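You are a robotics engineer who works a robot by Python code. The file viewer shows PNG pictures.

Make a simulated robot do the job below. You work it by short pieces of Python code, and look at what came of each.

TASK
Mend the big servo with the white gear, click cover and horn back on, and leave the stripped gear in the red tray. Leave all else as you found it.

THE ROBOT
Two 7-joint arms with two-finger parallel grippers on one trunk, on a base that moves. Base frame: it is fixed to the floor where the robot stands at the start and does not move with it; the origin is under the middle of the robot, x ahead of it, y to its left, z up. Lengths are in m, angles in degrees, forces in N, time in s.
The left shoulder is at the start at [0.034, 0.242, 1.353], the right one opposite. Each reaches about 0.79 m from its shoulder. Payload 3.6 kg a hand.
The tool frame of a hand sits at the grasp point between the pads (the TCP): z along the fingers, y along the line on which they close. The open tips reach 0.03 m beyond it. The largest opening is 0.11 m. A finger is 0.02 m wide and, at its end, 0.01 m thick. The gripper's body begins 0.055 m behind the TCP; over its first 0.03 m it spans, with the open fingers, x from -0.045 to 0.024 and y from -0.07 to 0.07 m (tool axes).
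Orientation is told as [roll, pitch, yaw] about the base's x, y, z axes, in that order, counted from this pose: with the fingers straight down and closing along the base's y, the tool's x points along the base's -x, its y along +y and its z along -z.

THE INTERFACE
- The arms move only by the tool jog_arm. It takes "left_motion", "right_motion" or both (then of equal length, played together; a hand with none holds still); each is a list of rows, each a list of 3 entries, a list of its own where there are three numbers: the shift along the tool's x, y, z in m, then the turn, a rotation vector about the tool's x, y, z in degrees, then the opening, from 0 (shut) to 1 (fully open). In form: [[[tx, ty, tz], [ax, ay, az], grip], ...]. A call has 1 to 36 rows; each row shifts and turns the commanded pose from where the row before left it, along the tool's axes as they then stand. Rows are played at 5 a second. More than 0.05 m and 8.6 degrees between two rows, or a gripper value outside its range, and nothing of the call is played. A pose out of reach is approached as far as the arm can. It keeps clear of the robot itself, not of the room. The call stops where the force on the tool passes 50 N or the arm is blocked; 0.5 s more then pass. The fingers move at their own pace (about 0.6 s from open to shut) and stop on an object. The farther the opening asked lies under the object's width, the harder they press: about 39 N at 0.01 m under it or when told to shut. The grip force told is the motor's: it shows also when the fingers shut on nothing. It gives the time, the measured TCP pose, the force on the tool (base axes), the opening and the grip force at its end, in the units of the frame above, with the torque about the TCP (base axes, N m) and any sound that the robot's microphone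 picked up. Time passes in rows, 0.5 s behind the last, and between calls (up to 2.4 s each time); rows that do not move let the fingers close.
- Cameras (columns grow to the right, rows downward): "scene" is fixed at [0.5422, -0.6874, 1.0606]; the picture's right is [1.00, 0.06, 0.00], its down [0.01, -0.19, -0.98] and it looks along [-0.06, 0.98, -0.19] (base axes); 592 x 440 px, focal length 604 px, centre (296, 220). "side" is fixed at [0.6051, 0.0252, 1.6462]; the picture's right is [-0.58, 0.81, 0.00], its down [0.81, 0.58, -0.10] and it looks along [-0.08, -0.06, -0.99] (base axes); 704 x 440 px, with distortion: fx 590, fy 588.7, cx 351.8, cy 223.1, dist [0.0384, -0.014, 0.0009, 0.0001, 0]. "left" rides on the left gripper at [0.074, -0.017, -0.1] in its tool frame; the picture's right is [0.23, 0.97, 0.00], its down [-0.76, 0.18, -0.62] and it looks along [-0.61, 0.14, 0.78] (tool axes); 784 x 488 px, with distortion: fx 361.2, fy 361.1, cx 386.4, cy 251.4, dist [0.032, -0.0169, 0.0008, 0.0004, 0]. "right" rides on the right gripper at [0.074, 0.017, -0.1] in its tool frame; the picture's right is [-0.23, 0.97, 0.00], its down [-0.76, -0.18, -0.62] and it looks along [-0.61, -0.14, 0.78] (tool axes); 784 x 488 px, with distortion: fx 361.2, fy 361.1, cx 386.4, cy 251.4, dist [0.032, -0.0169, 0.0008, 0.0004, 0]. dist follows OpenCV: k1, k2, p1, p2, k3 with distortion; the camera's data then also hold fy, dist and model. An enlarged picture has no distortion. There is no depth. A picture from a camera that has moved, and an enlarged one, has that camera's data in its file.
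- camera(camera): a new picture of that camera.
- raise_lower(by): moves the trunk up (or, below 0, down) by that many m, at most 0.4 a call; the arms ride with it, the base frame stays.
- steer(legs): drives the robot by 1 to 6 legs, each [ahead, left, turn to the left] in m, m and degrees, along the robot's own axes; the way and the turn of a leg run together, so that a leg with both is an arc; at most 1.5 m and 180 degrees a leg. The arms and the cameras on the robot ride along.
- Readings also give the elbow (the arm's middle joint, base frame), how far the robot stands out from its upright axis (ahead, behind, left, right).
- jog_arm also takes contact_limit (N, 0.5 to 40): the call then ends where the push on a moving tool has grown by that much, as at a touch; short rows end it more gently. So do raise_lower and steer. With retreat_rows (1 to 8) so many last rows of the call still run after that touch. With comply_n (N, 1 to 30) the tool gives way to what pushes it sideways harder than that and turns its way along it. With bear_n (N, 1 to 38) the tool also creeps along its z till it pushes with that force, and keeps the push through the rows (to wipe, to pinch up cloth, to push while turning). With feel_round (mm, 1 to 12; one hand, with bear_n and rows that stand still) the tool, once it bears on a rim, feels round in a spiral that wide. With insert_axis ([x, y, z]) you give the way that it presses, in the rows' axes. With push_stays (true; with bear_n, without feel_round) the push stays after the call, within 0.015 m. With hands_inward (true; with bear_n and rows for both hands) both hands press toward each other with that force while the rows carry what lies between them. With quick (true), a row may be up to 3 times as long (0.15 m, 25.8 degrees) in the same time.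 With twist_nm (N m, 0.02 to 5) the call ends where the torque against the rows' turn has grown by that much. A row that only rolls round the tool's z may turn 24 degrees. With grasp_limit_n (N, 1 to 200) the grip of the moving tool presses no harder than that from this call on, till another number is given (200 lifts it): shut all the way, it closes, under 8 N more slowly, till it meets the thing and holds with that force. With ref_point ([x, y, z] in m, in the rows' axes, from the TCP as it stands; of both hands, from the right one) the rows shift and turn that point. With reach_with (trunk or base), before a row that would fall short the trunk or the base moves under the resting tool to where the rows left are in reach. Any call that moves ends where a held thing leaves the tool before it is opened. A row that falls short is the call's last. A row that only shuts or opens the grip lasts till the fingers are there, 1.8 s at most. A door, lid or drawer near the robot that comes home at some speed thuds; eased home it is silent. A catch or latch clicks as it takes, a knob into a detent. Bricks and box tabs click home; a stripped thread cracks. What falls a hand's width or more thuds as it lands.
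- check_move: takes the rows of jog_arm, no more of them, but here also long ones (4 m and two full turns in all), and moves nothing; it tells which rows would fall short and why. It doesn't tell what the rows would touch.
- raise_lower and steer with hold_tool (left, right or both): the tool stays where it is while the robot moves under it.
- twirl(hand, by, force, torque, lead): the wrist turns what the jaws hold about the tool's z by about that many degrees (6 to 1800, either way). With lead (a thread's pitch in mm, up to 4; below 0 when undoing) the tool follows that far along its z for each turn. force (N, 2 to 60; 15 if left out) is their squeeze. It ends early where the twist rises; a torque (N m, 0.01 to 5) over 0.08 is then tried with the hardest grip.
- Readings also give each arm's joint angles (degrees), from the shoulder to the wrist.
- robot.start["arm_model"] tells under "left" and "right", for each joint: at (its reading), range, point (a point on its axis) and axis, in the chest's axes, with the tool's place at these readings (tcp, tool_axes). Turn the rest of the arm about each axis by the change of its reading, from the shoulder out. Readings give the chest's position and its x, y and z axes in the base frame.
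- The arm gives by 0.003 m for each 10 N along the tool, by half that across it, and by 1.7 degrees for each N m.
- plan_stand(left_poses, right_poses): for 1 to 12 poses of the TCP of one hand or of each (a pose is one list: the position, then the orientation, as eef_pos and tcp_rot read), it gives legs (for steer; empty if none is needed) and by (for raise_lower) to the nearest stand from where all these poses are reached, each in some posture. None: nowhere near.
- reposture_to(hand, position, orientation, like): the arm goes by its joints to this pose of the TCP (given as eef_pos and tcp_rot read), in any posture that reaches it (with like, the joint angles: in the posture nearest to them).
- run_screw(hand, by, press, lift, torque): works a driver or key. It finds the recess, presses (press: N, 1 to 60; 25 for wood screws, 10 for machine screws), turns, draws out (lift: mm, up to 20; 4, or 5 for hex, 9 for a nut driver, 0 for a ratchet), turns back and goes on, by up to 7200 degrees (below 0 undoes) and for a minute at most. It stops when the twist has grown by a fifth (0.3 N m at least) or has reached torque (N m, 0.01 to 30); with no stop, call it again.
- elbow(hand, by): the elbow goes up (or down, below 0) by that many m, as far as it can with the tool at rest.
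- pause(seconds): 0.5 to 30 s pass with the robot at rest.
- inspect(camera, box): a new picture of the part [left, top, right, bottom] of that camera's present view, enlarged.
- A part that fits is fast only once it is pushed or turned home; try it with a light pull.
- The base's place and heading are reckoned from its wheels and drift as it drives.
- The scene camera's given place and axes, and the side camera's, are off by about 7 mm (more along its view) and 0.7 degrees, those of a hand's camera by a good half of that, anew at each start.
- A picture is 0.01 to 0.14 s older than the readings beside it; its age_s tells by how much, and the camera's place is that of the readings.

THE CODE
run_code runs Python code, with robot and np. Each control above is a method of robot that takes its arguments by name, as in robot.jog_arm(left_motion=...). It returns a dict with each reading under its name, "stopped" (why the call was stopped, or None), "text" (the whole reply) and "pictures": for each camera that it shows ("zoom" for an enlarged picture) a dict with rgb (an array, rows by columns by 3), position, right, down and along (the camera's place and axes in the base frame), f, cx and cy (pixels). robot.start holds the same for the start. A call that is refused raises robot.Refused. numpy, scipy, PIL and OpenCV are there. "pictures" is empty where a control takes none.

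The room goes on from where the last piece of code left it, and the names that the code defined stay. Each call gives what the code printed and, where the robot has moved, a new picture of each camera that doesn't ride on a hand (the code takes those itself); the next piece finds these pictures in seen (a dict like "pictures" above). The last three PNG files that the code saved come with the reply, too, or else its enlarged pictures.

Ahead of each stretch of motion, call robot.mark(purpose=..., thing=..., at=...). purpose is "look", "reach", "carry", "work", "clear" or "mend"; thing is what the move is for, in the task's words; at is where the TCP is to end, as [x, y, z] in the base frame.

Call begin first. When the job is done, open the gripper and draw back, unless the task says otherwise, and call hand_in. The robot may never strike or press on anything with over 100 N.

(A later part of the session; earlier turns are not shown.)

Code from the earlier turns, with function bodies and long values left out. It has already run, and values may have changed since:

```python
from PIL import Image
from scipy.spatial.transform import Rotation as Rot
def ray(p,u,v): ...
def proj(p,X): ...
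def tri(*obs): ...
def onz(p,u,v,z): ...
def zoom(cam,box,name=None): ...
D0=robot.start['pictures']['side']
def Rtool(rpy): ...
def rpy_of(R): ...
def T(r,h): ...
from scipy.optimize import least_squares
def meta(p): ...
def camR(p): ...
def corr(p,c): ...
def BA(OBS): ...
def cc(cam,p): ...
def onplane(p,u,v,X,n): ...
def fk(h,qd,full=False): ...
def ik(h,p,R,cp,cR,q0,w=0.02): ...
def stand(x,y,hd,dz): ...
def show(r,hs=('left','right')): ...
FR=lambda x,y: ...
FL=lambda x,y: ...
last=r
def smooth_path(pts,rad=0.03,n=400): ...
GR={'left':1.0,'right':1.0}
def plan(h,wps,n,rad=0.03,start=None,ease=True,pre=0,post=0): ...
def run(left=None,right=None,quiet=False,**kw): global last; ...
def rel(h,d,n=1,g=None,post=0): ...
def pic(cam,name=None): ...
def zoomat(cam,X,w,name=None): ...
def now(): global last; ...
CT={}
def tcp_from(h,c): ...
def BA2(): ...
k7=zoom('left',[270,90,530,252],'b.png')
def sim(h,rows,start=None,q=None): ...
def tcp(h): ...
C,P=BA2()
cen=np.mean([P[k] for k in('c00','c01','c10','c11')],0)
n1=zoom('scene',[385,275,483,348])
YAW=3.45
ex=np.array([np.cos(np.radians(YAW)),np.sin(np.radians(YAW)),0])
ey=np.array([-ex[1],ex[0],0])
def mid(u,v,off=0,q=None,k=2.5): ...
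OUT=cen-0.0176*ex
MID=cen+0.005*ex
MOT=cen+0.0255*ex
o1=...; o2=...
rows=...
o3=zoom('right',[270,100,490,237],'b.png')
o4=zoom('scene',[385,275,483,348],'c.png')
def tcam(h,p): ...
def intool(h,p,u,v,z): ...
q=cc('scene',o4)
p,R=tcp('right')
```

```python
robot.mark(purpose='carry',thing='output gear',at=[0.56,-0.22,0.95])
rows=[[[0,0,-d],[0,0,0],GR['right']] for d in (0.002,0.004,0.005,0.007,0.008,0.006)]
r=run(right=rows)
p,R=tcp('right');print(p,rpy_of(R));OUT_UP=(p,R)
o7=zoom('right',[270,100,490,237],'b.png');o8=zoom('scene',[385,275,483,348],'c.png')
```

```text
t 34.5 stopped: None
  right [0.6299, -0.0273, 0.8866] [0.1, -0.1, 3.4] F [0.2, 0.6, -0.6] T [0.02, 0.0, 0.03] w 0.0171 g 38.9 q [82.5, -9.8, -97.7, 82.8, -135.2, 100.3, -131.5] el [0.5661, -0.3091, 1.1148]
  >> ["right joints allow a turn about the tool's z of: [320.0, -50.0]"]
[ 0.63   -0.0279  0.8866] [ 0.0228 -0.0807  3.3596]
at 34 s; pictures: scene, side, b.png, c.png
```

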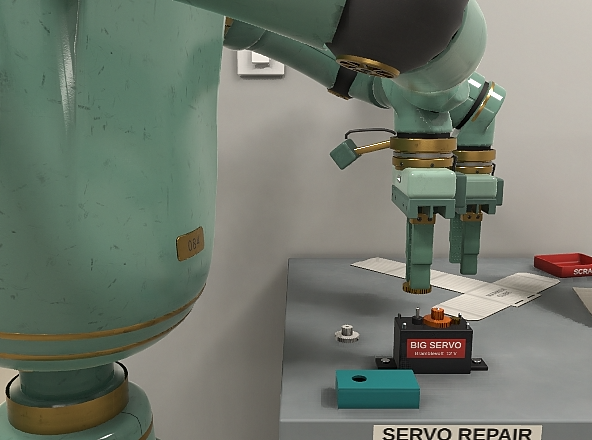

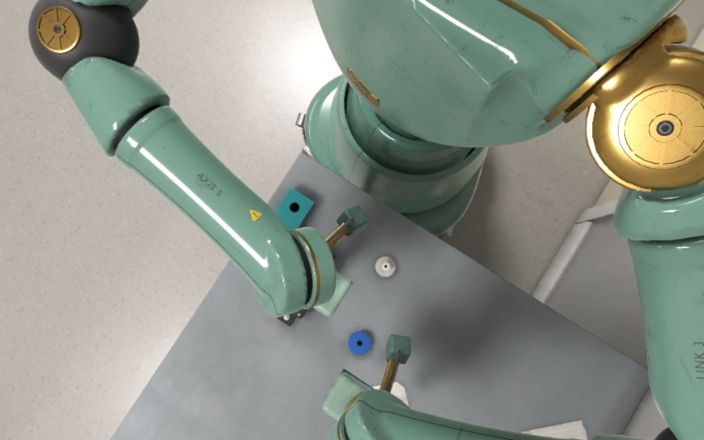

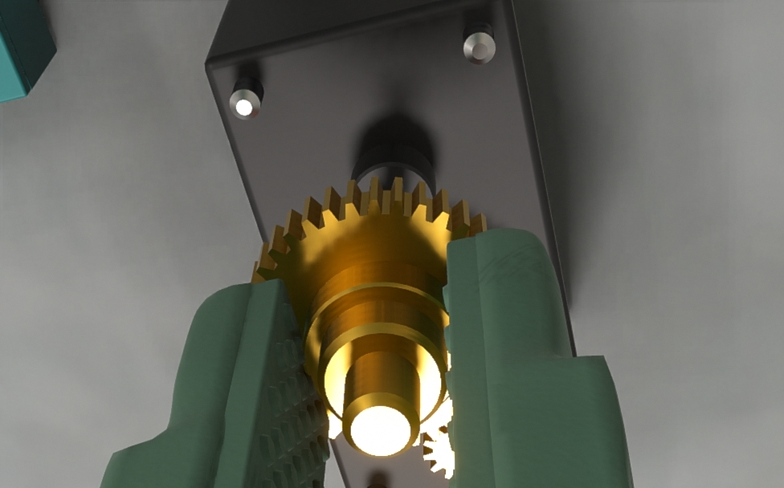

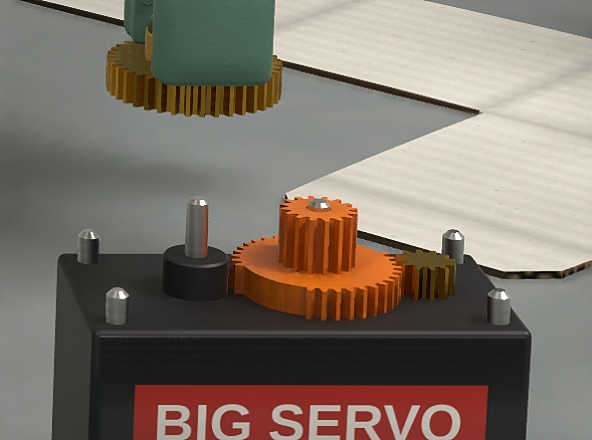

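```python
robot.mark(purpose='reach',thing='stripped gear',at=[MID[0],MID[1],0.849])
rr=plan('right',[([0.565,-0.215,0.96],[0,0,3.4],None)],8,start=tcp('right'),post=4)
lr=plan('left',[([MID[0],MID[1],0.884],[0,0,YAW],0.26),([MID[0],MID[1],0.860],None,None)],10,rad=0.012,start=tcp('left'),pre=2)
ck=robot.check_move(left_motion=lr,right_motion=rr)['text'];print(ck)
if 'every row' in ck:
    r=run(left=lr,right=rr)
    p,R=tcp('left');print(p,rpy_of(R))
    p1=zoom('left',[285,110,505,247],'b.png');p2=zoom('scene',[385,275,483,348],'c.png')
```

```text
every row is in reach
t 37.6 stopped: None
  left [0.6523, -0.0237, 0.8588] [0.3, -0.2, 3.2] F [-0.1, 0.0, -0.8] T [0.02, -0.02, -0.03] w 0.0279 g 0.0 q [68.2, 37.6, -85.4, 115.7, 97.0, -106.8, 126.6] el [0.623, 0.2629, 1.0741]
  right [0.5659, -0.2131, 0.9594] [0.1, -0.1, 3.4] F [-1.0, -0.5, -1.0] T [-0.05, 0.02, -0.01] w 0.0171 g 39.3 q [91.4, 26.9, -94.4, 125.6, -132.2, 105.8, -129.4] el [0.5259, -0.4972, 1.1669]
  >> ["left joints allow a turn about the tool's z of: [300.0, -40.0]", "right joints allow a turn about the tool's z of: [320.0, -50.0]"]
[ 0.6533 -0.0242  0.8589] [ 0.2162 -0.1486  3.279 ]
at 38 s; pictures: scene, side, b.png, c.png
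```

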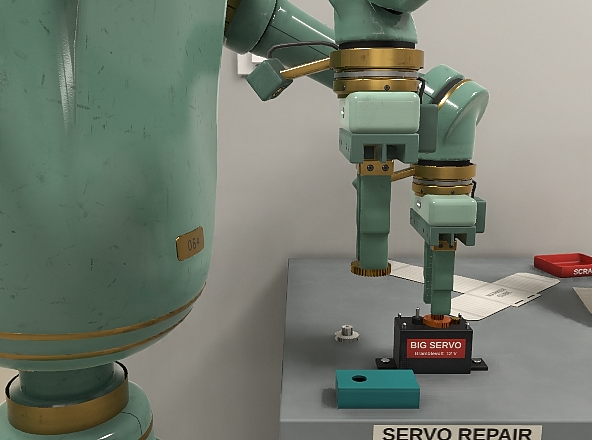

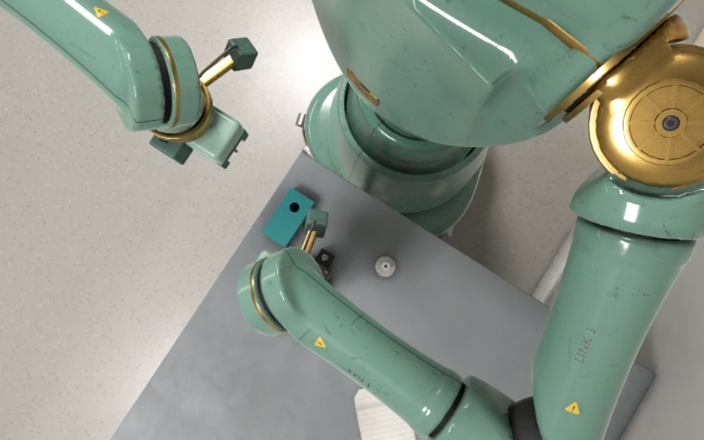

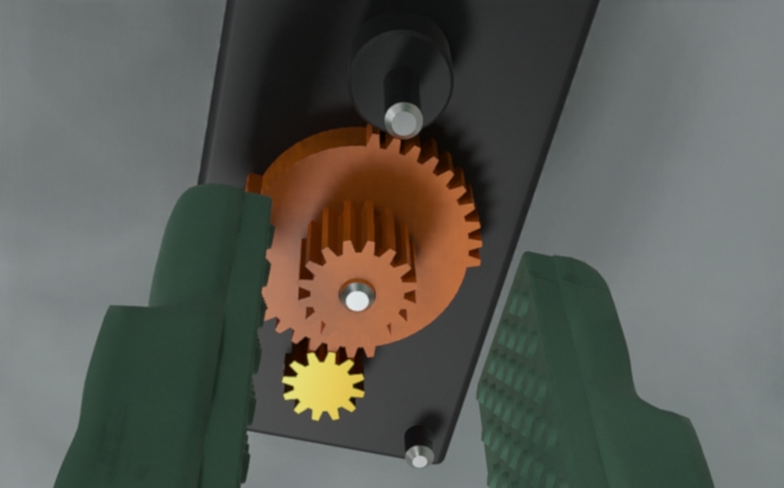

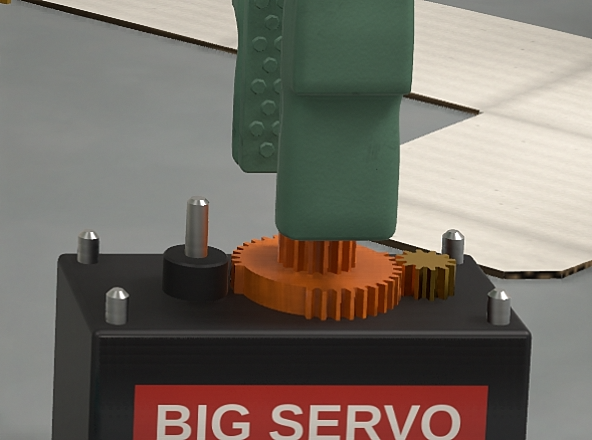

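```python
qs=cc('scene',n1);qd=cc('side',o1)
f_=lambda u,v:((u+.5)/2.5-.5,(v+.5)/2.5-.5)
LM={}
for nme,a,b in [('d00',(293,722),(342,95)),('d01',(220,576),(454,168.5)),('d10',(1248,724),(179.5,346)),('d11',(1133,577),(293,420))]:
    X,e=tri((qs,*f_(*a)),(qd,*b));print(nme,X,e,((X-cen)@ex*1000).round(1),((X-cen)@ey*1000).round(1));LM[nme]=X
print('outpin',mid(197,198.5,0,cc('scene',p2),1))
def SP(s,t,z): X=cen+ex*s/1000+ey*t/1000;X[2]=z;return X
print('pin in tool',intool('left',p1,357,300.5,0.8589-0.829)*1000,intool('left',p1,404,123,0.8589-0.829)*1000)
q=cc('scene',p2);print('near finger',mid(338,240,0.001-0.014-0.009,q,1),'far finger corner',mid(241,173,0.001+0.014,q,1))
```

```text
d00 [ 0.6148 -0.0439  0.8175] [0.0, 0.0] -35.0 -16.0
d01 [ 0.613  -0.0122  0.8173] [0.0001, 0.0001] -34.9 15.7
d10 [ 0.6845 -0.0396  0.8175] [0.0, 0.0] 34.8 -15.9
d11 [ 0.6825 -0.0078  0.8174] [0.0, 0.0] 34.8 15.9
outpin [ 0.6311 -0.0269  0.8292]
pin in tool [-0.1692 -2.408  29.9   ] [21.9939 -2.3713 29.9   ]
near finger [ 0.6536 -0.0476  0.8291] far finger corner [ 0.6415 -0.0112  0.8291]
at 38 s; pictures: none, as the robot has not moved
```

```python
LM={'d00':SP(-34.9,-15.9,0.8174),'d01':SP(-34.9,15.9,0.8174),'d10':SP(34.9,-15.9,0.8174),'d11':SP(34.9,15.9,0.8174),'out':SP(-17.65,0,0.8291),'mid':SP(5,0,0.829),'mot':SP(25.5,0,0.8175)}
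r=run(left=[[[0,-0.002,0.005],[0,0,0],0.23],[[0,0,0.0052],[0,0,0],0.21],[[0,0,0],[0,0,0],0.02]])
p,R=tcp('left');print(p,rpy_of(R));MID_GRASP=(p,R)
p3=zoom('left',[285,110,505,247],'b.png');p4=zoom('scene',[385,275,483,348],'c.png');p5=zoom('left',[285,30,505,167],'a.png')
```

```text
t 38.9 stopped: None
  left [0.6542, -0.0272, 0.8494] [0.3, -0.2, 3.2] F [-0.1, -0.7, 0.3] T [-0.02, -0.01, 0.02] w 0.0117 g 39.0 q [67.0, 37.0, -85.6, 114.4, 95.3, -105.8, 125.6] el [0.6187, 0.2577, 1.0685]
  >> ["left joints allow a turn about the tool's z of: [300.0, -40.0]"]
[ 0.6541 -0.0267  0.8497] [ 0.2258 -0.102   3.211 ]
at 39 s; pictures: scene, side, b.png, c.png, a.png
```

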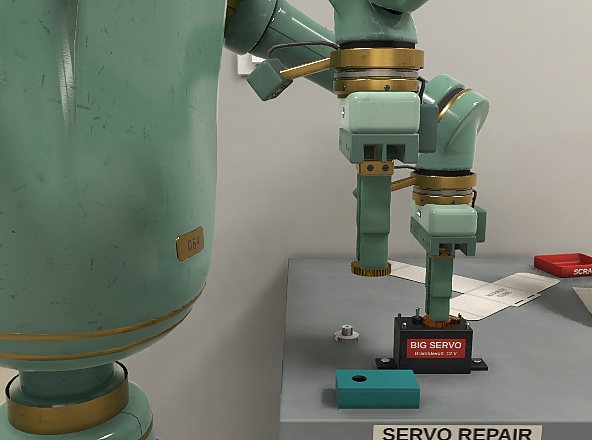

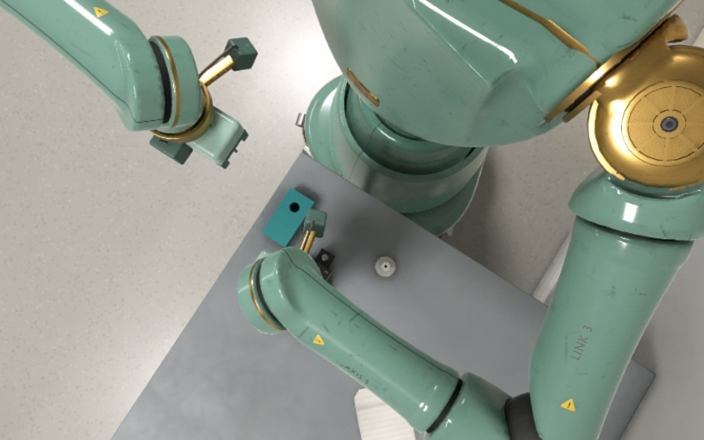

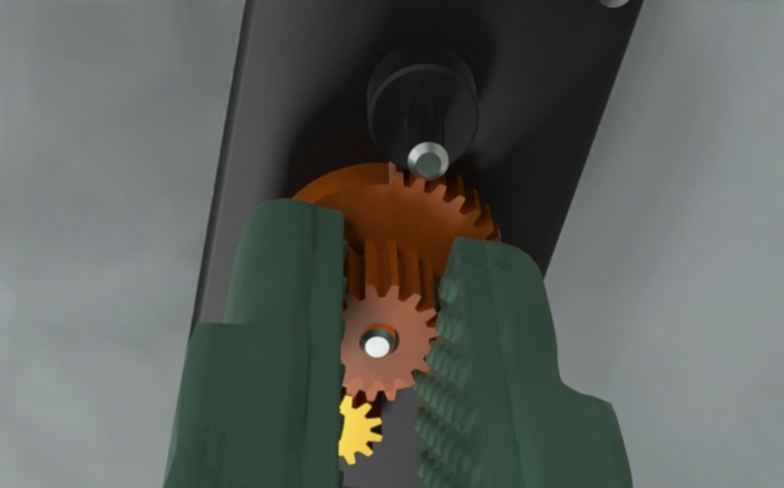

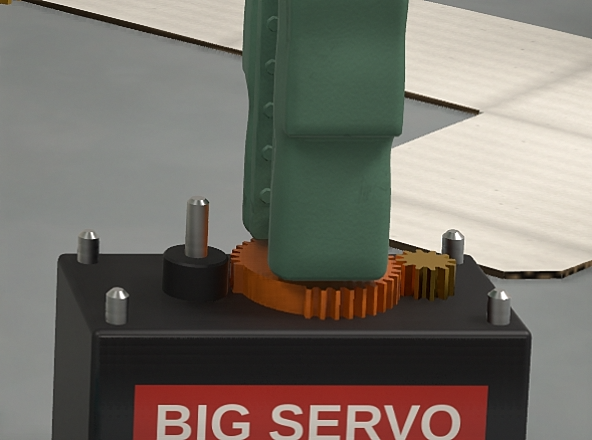

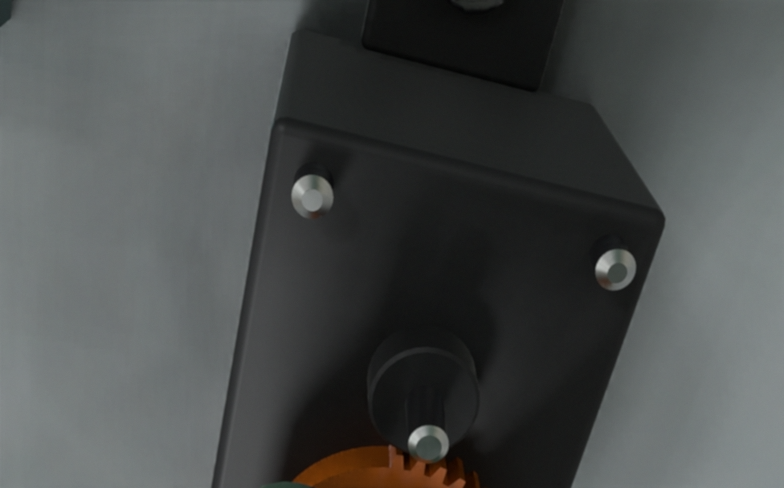

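```python
robot.mark(purpose='carry',thing='stripped gear',at=[0.935,0.386,0.805])
r=run(left=[[[0,0,-d],[0,0,0],GR['left']] for d in (0.002,0.004,0.006,0.008,0.008,0.004)])
p,R=tcp('left');print(p,rpy_of(R));MID_UP=(p,R)
p6=zoom('left',[285,110,505,247],'b.png');p7=zoom('scene',[385,275,483,348],'c.png');p8=zoom('left',[285,30,505,167])
bA,bB=np.array([0.8906,0.099,0.76]),np.array([0.914,0.246,1.022]);bd=np.array([0.26,-0.045,0])
BOARD=np.array([bA+(bB-bA)*a+bd*b for a in np.linspace(0,1,20) for b in np.linspace(0,1,10)])
HAND=np.array([[x,y,z] for x in(-0.045,0.024) for y in(-0.065,0,0.065) for z in(-0.055,-0.09,-0.125)]+[[-0.078,y,z] for y in(-0.03,0.03) for z in(-0.06,-0.11)]+[[0.06*np.cos(a),0.06*np.sin(a),z] for a in np.linspace(0,6.28,9) for z in(-0.15,-0.2,-0.25)]+[[0,0,0.04]])
def clear(rows,start=None):
    p,R=start if start else T(last,'left');m=9;ym=0
    for d,a,g in rows:
        p=p+R@np.array(d);R=R@Rot.from_rotvec(a,degrees=True).as_matrix();H=p+HAND@R.T
        m=min(m,np.linalg.norm(H[:,None]-BOARD[None],axis=2).min());ym=max(ym,H[:,1].max())
    print('board clearance',round(m,3),'hand max y',round(ym,3))
WP=[([0.79,0.20,0.875],[0,0,8],None),([0.815,0.335,0.86],[0,-8,14],None),([0.93,0.384,0.845],[0,-30,17],None),([0.935,0.386,0.812],None,None)]
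rows=plan('left',WP,24,rad=[0.06,0.05,0.02]);clear(rows);sim('left',rows)
c1=np.array(last['chest position']);c2=np.array(last['chest axes']).T
def with_elbow(h,dz):
    p,R=T(last,h);q0=np.array(last[h+'_joint angles']);z0=last[h+'_elbow'][2];pc=c2.T@(p-c1);Rc_=c2.T@R
    def f(q):
        a,b,ps=fk(h,q,True);return np.r_[(a-pc)*1000,Rot.from_matrix(b@Rc_.T).as_rotvec(degrees=True)*3,((c1+c2@ps[3])[2]-z0-dz)*1000]
    return least_squares(f,q0).x
for dz in(-0.04,-0.07):
    q=with_elbow('left',dz);print(dz,q.round(0));sim('left',rows,q=q)
print(robot.check_move(left_motion=rows)['text'])
```

```text
t 40.5 stopped: None
  left [0.6522, -0.0266, 0.8797] [0.4, -0.1, 3.2] F [0.5, 0.2, 0.0] T [0.04, -0.01, -0.01] w 0.0117 g 39.1 q [71.7, 37.5, -85.5, 117.3, 101.2, -108.7, 129.0] el [0.6276, 0.2582, 1.0855]
  >> ["left joints allow a turn about the tool's z of: [320.0, -40.0]"]
[ 0.6533 -0.0267  0.8804] [ 0.2824 -0.0977  3.2583]
board clearance 0.036 hand max y 0.452
end q [ 60.  53. -67.  47.  78. -48.  41.] elbow end [0.576 0.341 1.084] max y 0.4 err 0.0
-0.04 [  60.   36.  -73.  117.  102. -121.  131.]
end q [ 52.  50. -46.  47.  69. -55.  38.] elbow end [0.568 0.334 1.061] max y 0.396 err 0.0
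-0.07 [  52.   33.  -63.  117.  104. -132.  134.]
end q [ 47.  46. -29.  47.  61. -60.  35.] elbow end [0.564 0.322 1.042] max y 0.383 err 0.0
every row is in reach
at 41 s; pictures: scene, side, b.png, c.png
```

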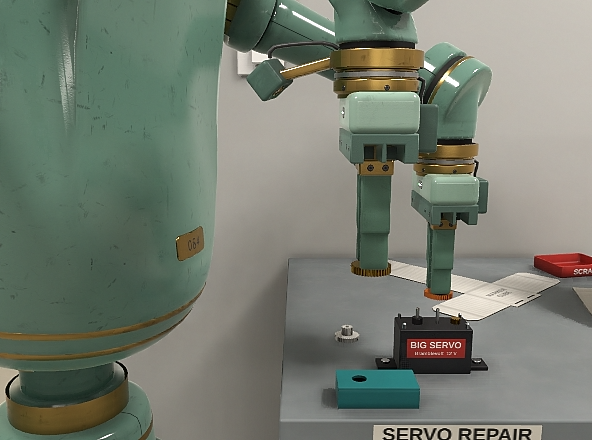

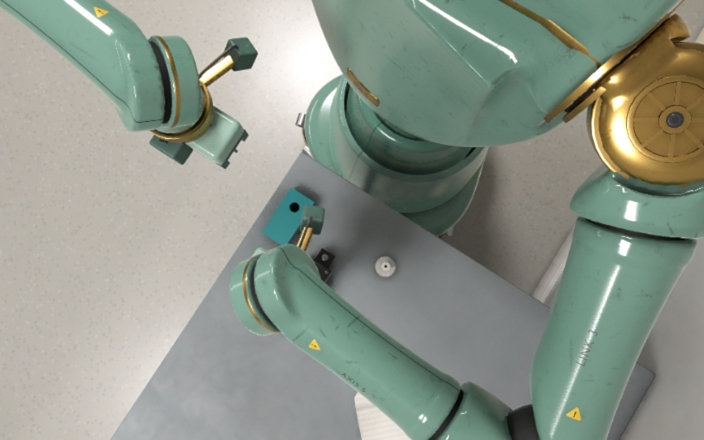

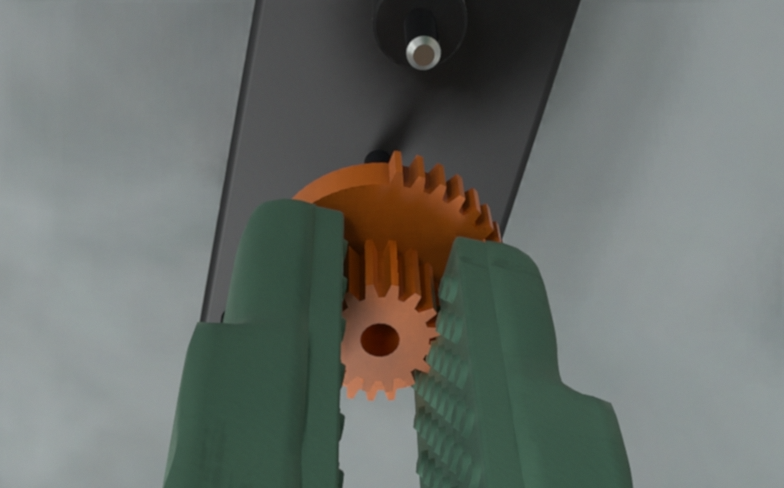

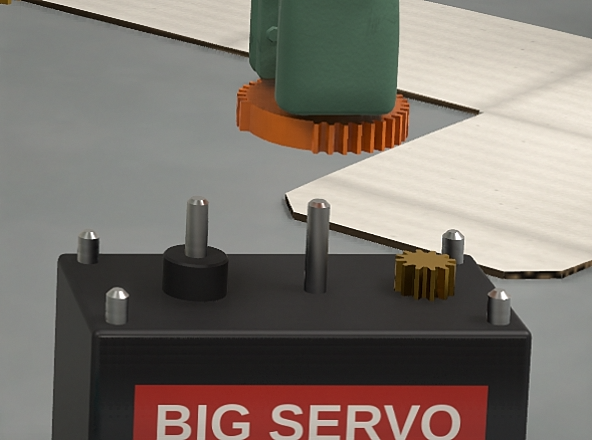

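```python
WP=[([0.70,0.05,0.872],[0,0,4],None),([0.785,0.20,0.822],[0,0,8],None),([0.81,0.335,0.822],[0,-8,14],None),([0.93,0.384,0.838],[0,-28,17],None),([0.935,0.386,0.812],None,None)]
rows=plan('left',WP,24,rad=[0.04,0.06,0.05,0.012]);clear(rows);sim('left',rows)
for dz in(-0.05,-0.07,-0.09):
    q=with_elbow('left',dz);print(dz,q.round(0));sim('left',rows,q=q)
w4=zoom('side',[560,300,704,440],'a.png')
print(onz(cc('side',D0),654,373,0.7597))
```

```text
board clearance 0.043 hand max y 0.452
end q [ 61.  52. -67.  44.  81. -51.  38.] elbow end [0.581 0.335 1.084] max y 0.394 err 0.0
-0.05 [  58.   35.  -70.  117.  103. -125.  132.]
end q [ 52.  48. -41.  44.  69. -59.  35.] elbow end [0.573 0.326 1.058] max y 0.387 err 0.0
-0.07 [  52.   33.  -63.  117.  104. -132.  134.]
end q [ 49.  45. -31.  44.  63. -62.  33.] elbow end [0.571 0.318 1.046] max y 0.378 err 0.0
-0.09 [  47.   30.  -57.  117.  106. -140.  136.]
end q [ 47.  42. -20.  44.  57. -65.  31.] elbow end [0.57  0.309 1.035] max y 0.359 err 0.0
[0.4484 0.4583 0.7597]
at 41 s; pictures: a.png
```

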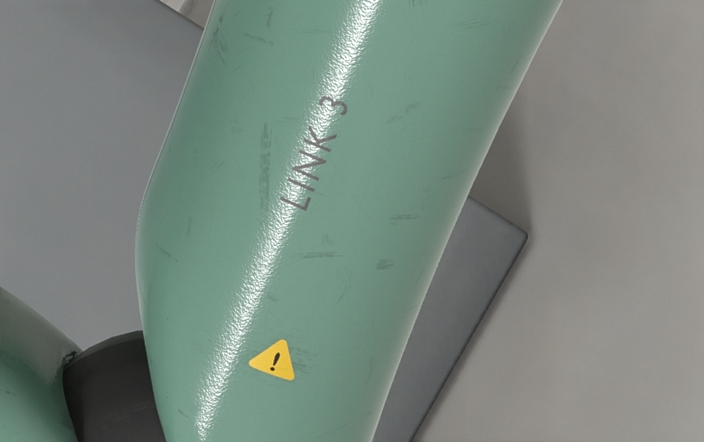

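```python
rows=plan('left',[([0.70,0.03,0.875],[0,0,4],None),([0.775,0.13,0.828],[0,0,6],None)],7,rad=0.04,start=tcp('left'))
sim('left',rows)
r=run(left=rows)
r=robot.elbow(hand='left',by=-0.09);last=r;show(r,['left'])
c1=np.array(last['chest position']);c2=np.array(last['chest axes']).T;print(c1)
WP=[([0.81,0.335,0.824],[0,-6,14],None),([0.925,0.383,0.838],[0,-27,17],None),([0.935,0.386,0.822],[0,-27,17],None)]
rows=plan('left',WP,16,rad=[0.05,0.012],start=tcp('left'));clear(rows);sim('left',rows);print(robot.check_move(left_motion=rows)['text'])
t1=pic('left','a.png')
```

```text
end q [ 63.  52. -76.  94.  96. -93.  87.] elbow end [0.583 0.335 1.088] max y 0.335 err 0.0
t 43.1 stopped: None
  left [0.774, 0.1315, 0.8275] [0.1, 0.2, 6.2] F [-0.4, 0.6, 0.1] T [-0.03, -0.01, 0.01] w 0.0117 g 39.1 q [63.6, 52.9, -76.0, 94.0, 96.9, -93.4, 86.7] el [0.585, 0.3314, 1.0893]
  >> ["left joints allow a turn about the tool's z of: [260.0, -80.0]"]
t 44.5 stopped: None
  left [0.7742, 0.131, 0.8285] [0.1, 0.1, 6.2] F [-0.5, -1.1, 0.9] T [0.02, -0.02, 0.0] w 0.0117 g 38.8 q [37.5, 40.1, -34.3, 94.0, 90.5, -121.8, 88.5] el [0.5389, 0.3017, 0.9981]
[ 0.2936 -0.0867  1.2043]
board clearance 0.039 hand max y 0.453
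end q [ 48.  43. -21.  45.  59. -68.  32.] elbow end [0.571 0.313 1.04 ] max y 0.361 err 0.0
every row is in reach
at 45 s; pictures: scene, side, a.png
```

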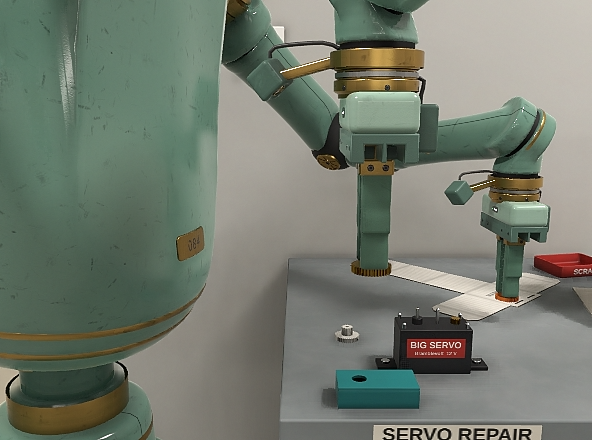

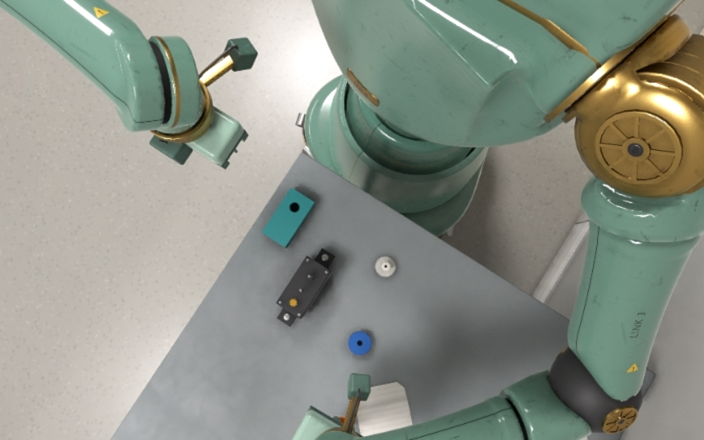

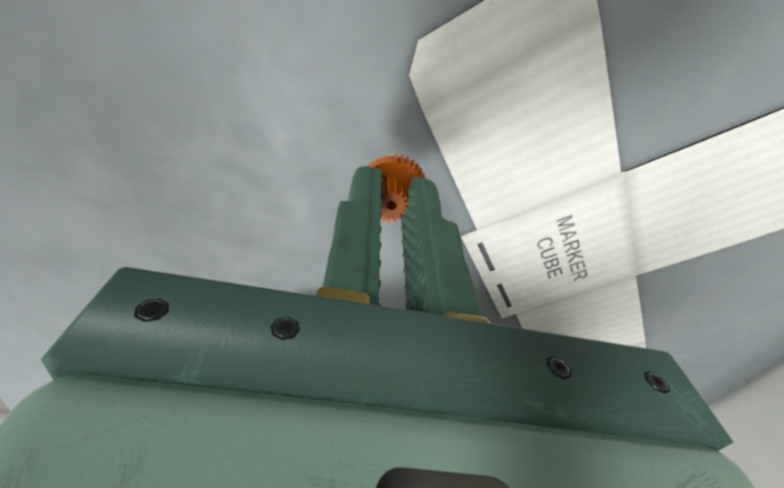

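```python
u1=zoom('side',[250,244,368,318]);u2=zoom('side',[326,230,444,304])
WP=[([0.80,0.345,0.824],[0,-4,14],None),([0.925,0.384,0.838],[0,-27,17],None),([0.935,0.386,0.822],[0,-27,17],None)]
rows=plan('left',WP,16,rad=[0.05,0.012],start=tcp('left'));clear(rows);sim('left',rows)
r=run(left=rows)
t2=pic('left','a.png');t3=zoom('scene',[494,215,592,288],'b.png')
```

```text
board clearance 0.041 hand max y 0.453
end q [ 48.  43. -21.  45.  59. -68.  32.] elbow end [0.571 0.313 1.04 ] max y 0.366 err 0.0
t 48.3 stopped: None
  left [0.9372, 0.3849, 0.8205] [-0.3, -26.7, 17.1] F [-0.8, -0.7, 0.2] T [-0.02, 0.03, -0.02] w 0.0117 g 39.3 q [48.3, 42.3, -20.2, 43.9, 58.3, -68.0, 31.2] el [0.5731, 0.309, 1.0409]
  >> ["left joints allow a turn about the tool's z of: [210.0, -150.0]"]
at 48 s; pictures: scene, side, a.png, b.png
```

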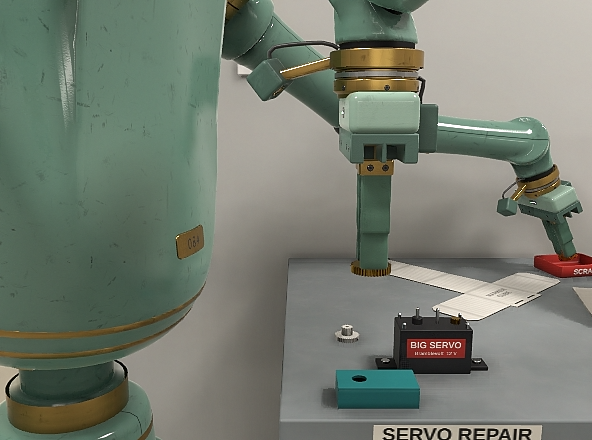

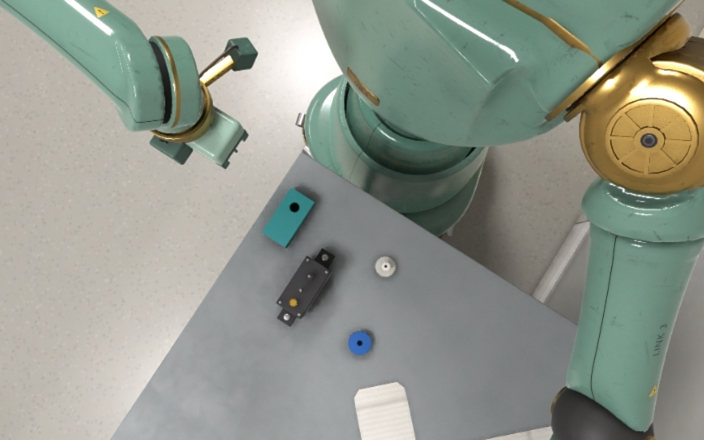

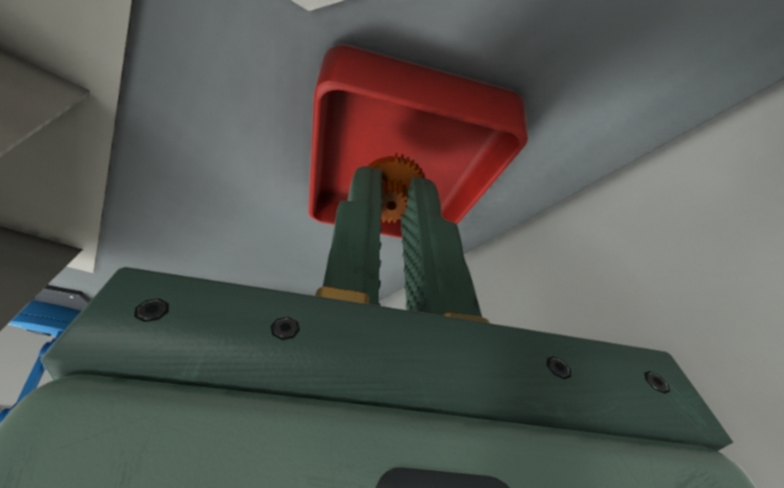

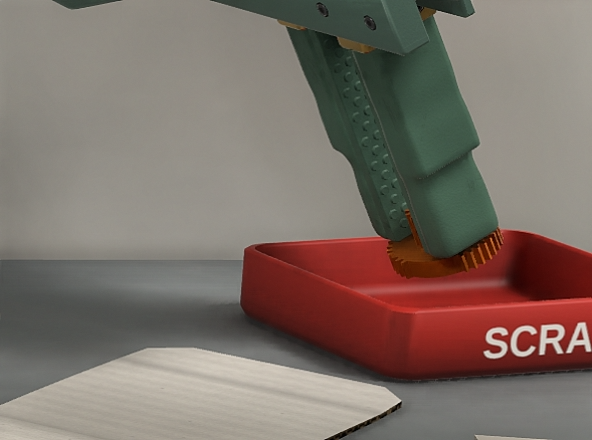

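```python
r=run(left=rel('left',[0,0,-0.018],5),contact_limit=2.5)
robot.mark(purpose='clear',thing='stripped gear',at=[0.92,0.382,0.84])
r=run(left=[[[0,0,0],[0,0,0],0.27]])
t4=zoom('left',[250,40,560,260],'a.png');t5=zoom('scene',[494,215,592,288],'b.png')
Image.fromarray(np.vstack([u1['rgb'],u2['rgb']])).save('c.png')
```

```text
t 50.2 stopped: stopped in row 5 (left hand): the force on the tool changed by as much as was asked; the commanded pose now lies on the row's line, as far along as the tool got
  left [0.935, 0.3848, 0.8035] [-0.3, -26.8, 17.1] F [0.4, -0.6, 1.2] T [-0.03, 0.01, 0.02] w 0.0117 g 38.5 q [48.8, 40.8, -20.7, 39.8, 57.2, -64.0, 28.2] el [0.5756, 0.3002, 1.0373]
  >> ["left joints allow a turn about the tool's z of: [200.0, -190.0]", "stopped in row 5 (left hand): the force on the tool changed by as much as was asked; the commanded pose now lies on the row's line, as far along as the tool got"]
t 50.8 stopped: None
  left [0.9353, 0.3849, 0.8037] [-0.3, -26.7, 17.1] F [0.3, 1.4, 0.0] T [0.03, 0.0, -0.01] w 0.0294 g 0.0 q [48.9, 40.8, -20.7, 39.6, 57.2, -64.1, 28.2] el [0.578, 0.3006, 1.0401]
  >> ["left joints allow a turn about the tool's z of: [200.0, -190.0]"]
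at 51 s; pictures: scene, side, a.png, b.png, c.png
```

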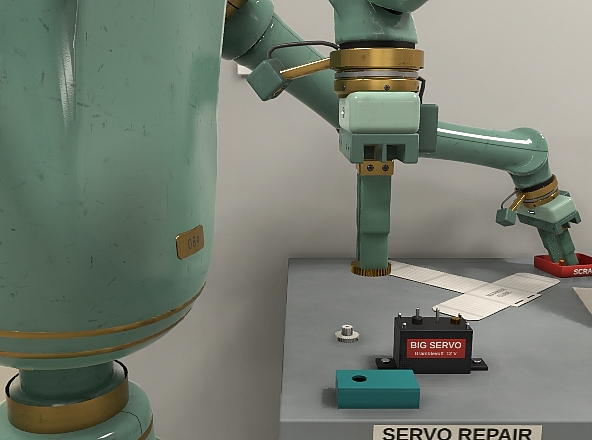

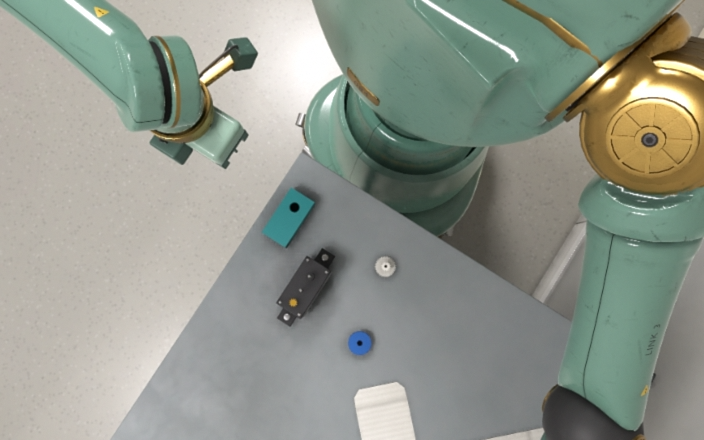

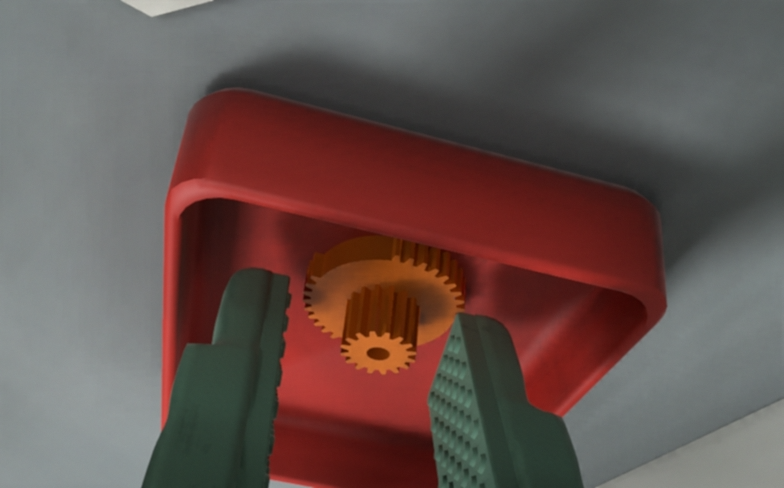

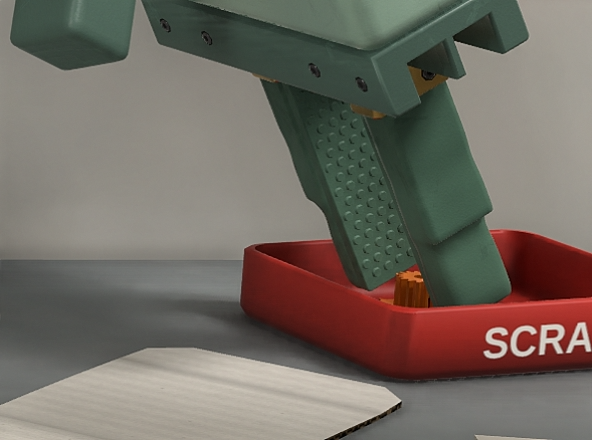

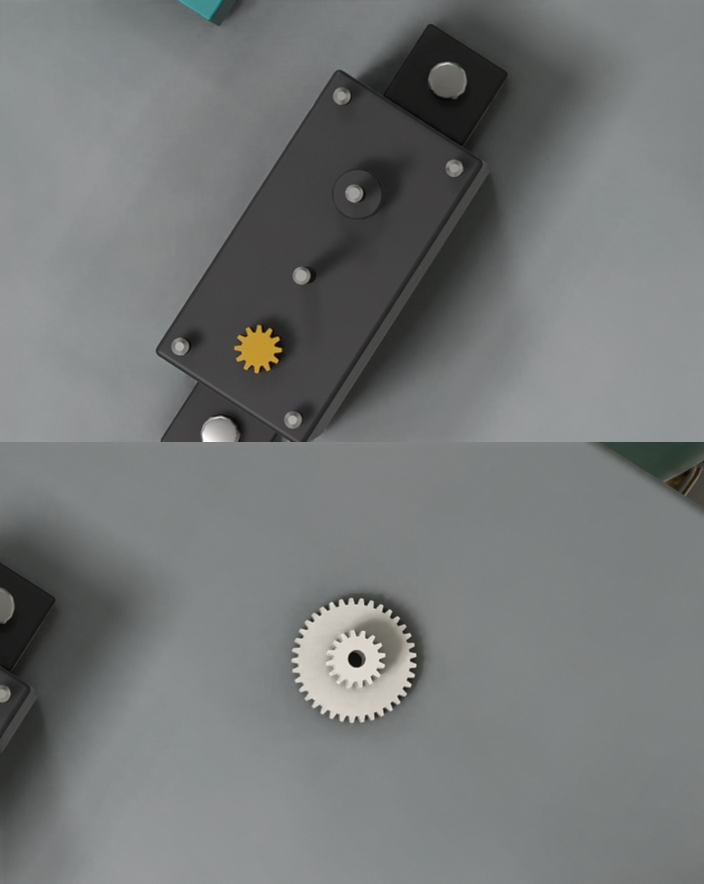

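```python
from scipy.ndimage import map_coordinates
def phase(cam,p,X,rad,Ns,chan,q=None):
    q=cc(cam,p) if q is None else q;a=np.radians(np.arange(0,360,0.5));im=p['rgb'].astype(float)@np.array(chan)
    uv=proj(q,np.array(X)+rad*np.c_[np.cos(a),np.sin(a),0*a]);v=map_coordinates(im,[uv[:,1],uv[:,0]],order=1)
    F={N:np.sum((v-v.mean())*np.exp(1j*N*a))/len(a) for N in Ns};N=max(F,key=lambda k:abs(F[k]))
    return N,round(abs(F[N]),1),round((np.degrees(np.angle(F[N]))/N)%(360/N),2)
WG=onz(cc('side',u2),356.3,217,0.7757);print(WG)
zz=lambda X,z:np.array([X[0],X[1],z])
print('white wheel',phase('side',u2,zz(WG,0.7657),0.015,range(30,50),[1,0,0]),'pinion',phase('side',u2,zz(WG,0.7757),0.0066,range(10,20),[1,0,0]))
print('orange wheel',phase('side',o1,zz(MID,0.8175),0.015,range(30,50),[1,0,0]),'pinion',phase('side',o1,zz(MID,0.8275),0.0066,range(10,20),[1,0,0]))
print('out',phase('side',o1,zz(OUT,0.8245),0.0157,range(30,50),[0,1,0]),'motor',phase('side',o1,zz(MOT,0.8175),0.005,range(8,16),[0,1,0]),phase('side',u1,zz(MOT,0.8175),0.005,range(8,16),[0,1,0]))
```

```text
[0.5547 0.0516 0.7757]
white wheel (37, np.float64(40.8), np.float64(4.58)) pinion (16, np.float64(27.7), np.float64(21.79))
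orange wheel (37, np.float64(21.9), np.float64(3.39)) pinion (16, np.float64(24.6), np.float64(4.08))
out (38, np.float64(18.1), np.float64(3.32)) motor (12, np.float64(32.2), np.float64(3.68)) (12, np.float64(32.3), np.float64(3.71))
at 51 s; pictures: none, as the robot has not moved
```

```python
WP=[([0.922,0.382,0.842],[0,-26,17],None),([0.80,0.345,0.826],[0,-4,14],None),([0.755,0.135,0.826],[0,0,6],None),([WG[0],WG[1],0.832],[0,0,YAW],0.25),([WG[0],WG[1],0.808],None,None)]
rows=plan('left',WP,26,rad=[0.018,0.05,0.08,0.012],start=tcp('left'));clear(rows);s_,q_=sim('left',rows)
sim('left',plan('left',[([WG[0],WG[1],0.885],None,None),([MID[0],MID[1],0.885],None,None)],10,start=s_),s_,q_)
ck=robot.check_move(left_motion=rows)['text'];print(ck)
```

```text
board clearance 0.055 hand max y 0.452
end q [  19.   43.  -51.  132.   80. -126.  123.] elbow end [0.463 0.325 0.968] max y 0.369 err 0.0
end q [  47.   31.  -56.  117.  107. -141.  136.] elbow end [0.576 0.242 0.997] max y 0.328 err 0.0
every row is in reach
at 51 s; pictures: scene, side
```

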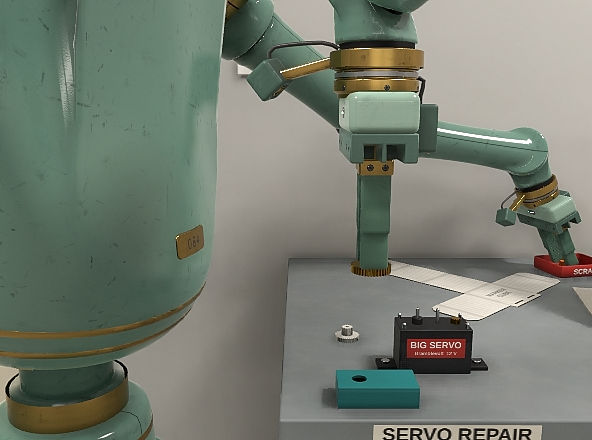

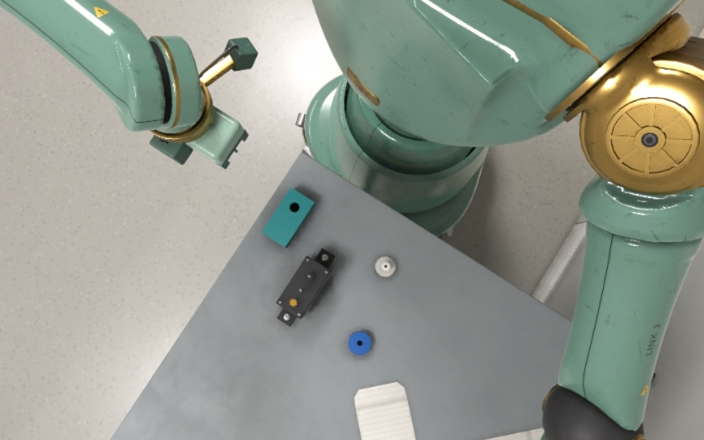

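```python
robot.mark(purpose='reach',thing='white gear',at=[WG[0],WG[1],0.797])
r=run(left=rows)
p,R=tcp('left');print(p,rpy_of(R))
v1=zoom('left',[285,110,505,247],'b.png');v2=zoom('scene',[300,285,398,358],'c.png')
```

```text
t 56.4 stopped: None
  left [0.5542, 0.0511, 0.8077] [0.2, 0.0, 3.6] F [0.4, -0.1, 0.5] T [0.02, -0.04, -0.01] w 0.0265 g 0.1 q [17.1, 42.3, -49.4, 132.4, 79.7, -127.0, 122.8] el [0.4591, 0.3222, 0.9656]
  >> ["left joints allow a turn about the tool's z of: [300.0, -80.0]"]
[0.5543 0.0505 0.8076] [ 0.0937 -0.0011  3.6027]
at 56 s; pictures: scene, side, b.png, c.png
```

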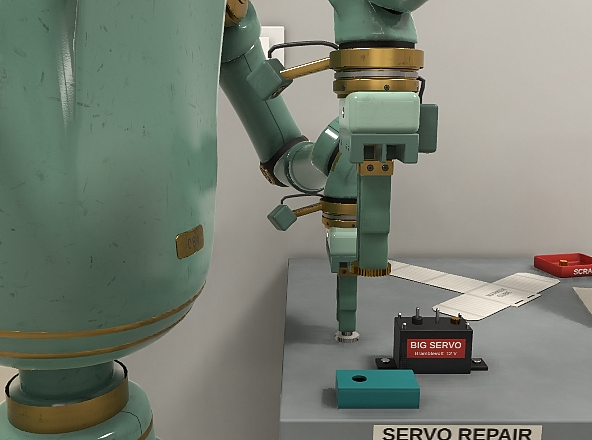

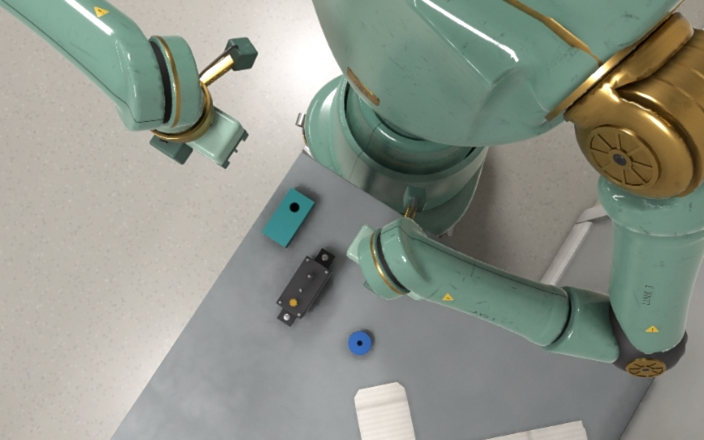

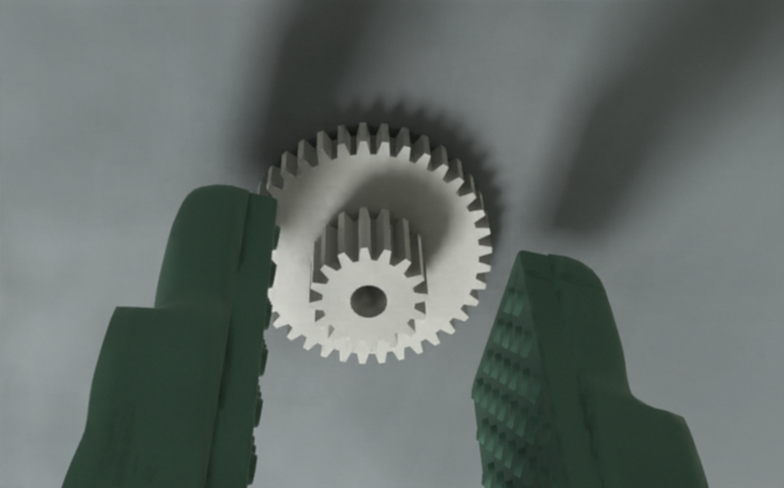

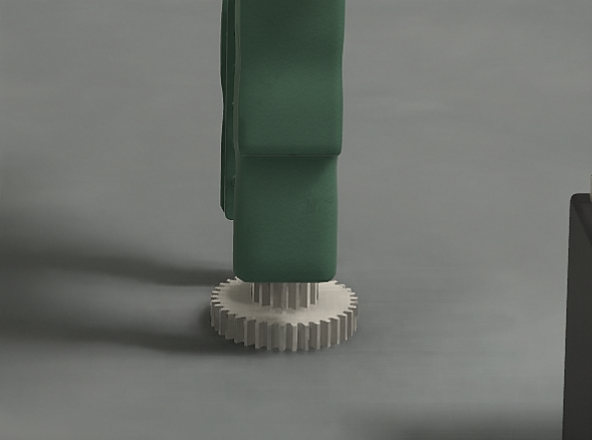

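```python
d=intool('left',v1,369,301,0.8076-0.7757);ref=intool('left',p6,380,340,0.8495-0.8275);print(d*1000,ref*1000)
dx,dy=np.clip((d-ref)[:2],-0.002,0.002)
r=run(left=[[[dx*0.7,dy*0.8,0.005],[0,0,0],0.22],[[0,0,0.005],[0,0,0],0.19],[[0,0,0],[0,0,0],0.02]])
p,R=tcp('left');print(p,rpy_of(R));WG_GRASP=(p,R)
v3=zoom('left',[285,110,505,247],'b.png');v4=zoom('scene',[300,285,398,358],'c.png')
```

```text
[-1.0381 -0.7473 31.9   ] [-0.0819  0.2439 22.    ]
t 57.7 stopped: None
  left [0.5542, 0.0521, 0.7958] [0.2, -0.4, 3.3] F [-0.5, -0.7, -1.0] T [0.01, -0.03, -0.01] w 0.0115 g 37.9 q [16.1, 41.7, -49.6, 130.7, 76.3, -124.6, 119.9] el [0.4539, 0.3215, 0.9621]
  >> ["left joints allow a turn about the tool's z of: [300.0, -80.0]"]
[0.5544 0.0515 0.7961] [ 0.1613 -0.3643  3.3517]
at 58 s; pictures: scene, side, b.png, c.png
```

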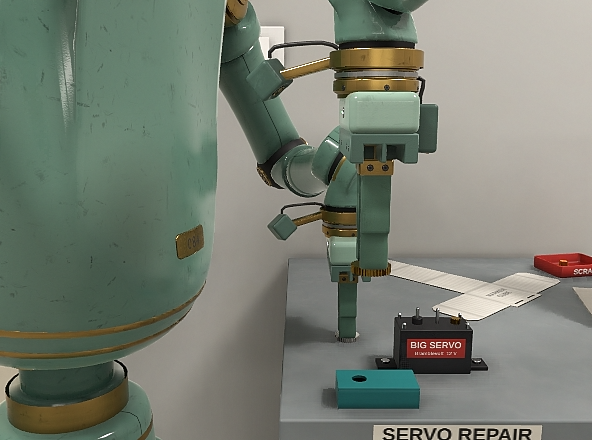

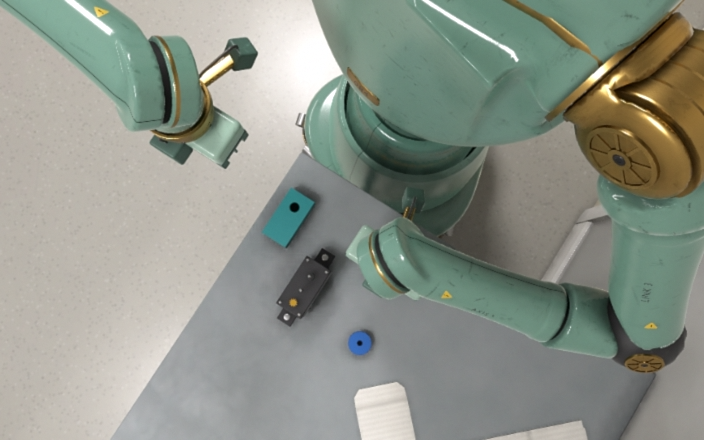

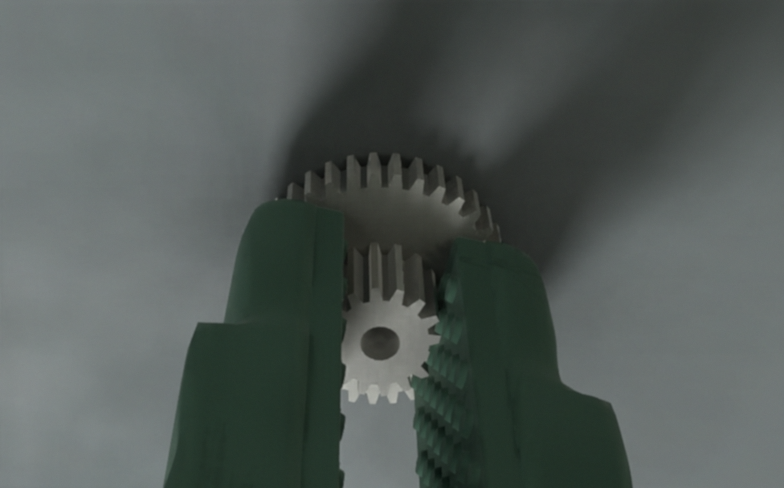

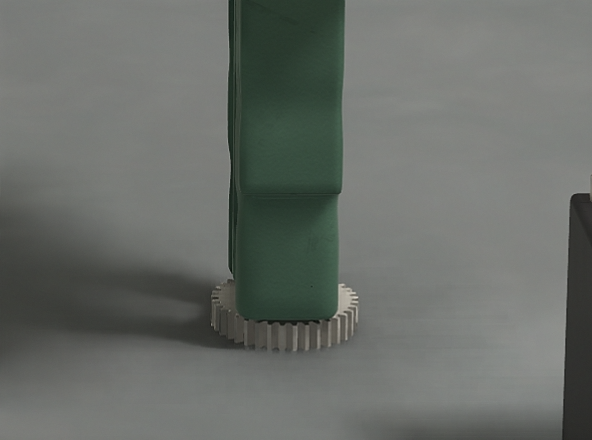

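```python
robot.mark(purpose='carry',thing='white gear',at=[MID[0],MID[1],0.848])
rows=plan('left',[([WG[0]+0.006,WG[1]-0.004,0.886],[0.15,-0.3,YAW],None),([MID[0]-0.0005,MID[1]-0.0007,0.884],None,None),([MID[0]-0.0005,MID[1]-0.0007,0.871],None,None)],12,rad=[0.045,0.01],start=tcp('left'))
ck=robot.check_move(left_motion=rows)['text'];print(ck)
if 'every row' in ck:
    r=run(left=rows)
    p,R=tcp('left');print(p,rpy_of(R))
    v5=zoom('left',[285,110,505,247],'b.png');v6=zoom('scene',[385,275,483,348],'c.png');v7=zoom('left',[285,30,505,167],'a.png')
```

```text
every row is in reach
t 60.4 stopped: None
  left [0.6543, -0.0267, 0.8709] [0.2, -0.1, 3.4] F [0.0, -0.2, -0.8] T [-0.01, -0.02, 0.01] w 0.0115 g 37.7 q [45.1, 29.9, -55.8, 116.0, 103.2, -139.2, 133.7] el [0.5661, 0.2405, 0.9876]
  >> ["left joints allow a turn about the tool's z of: [310.0, -40.0]"]
[ 0.6549 -0.0271  0.8708] [ 0.1526 -0.0444  3.3855]
at 60 s; pictures: scene, side, b.png, c.png, a.png
```

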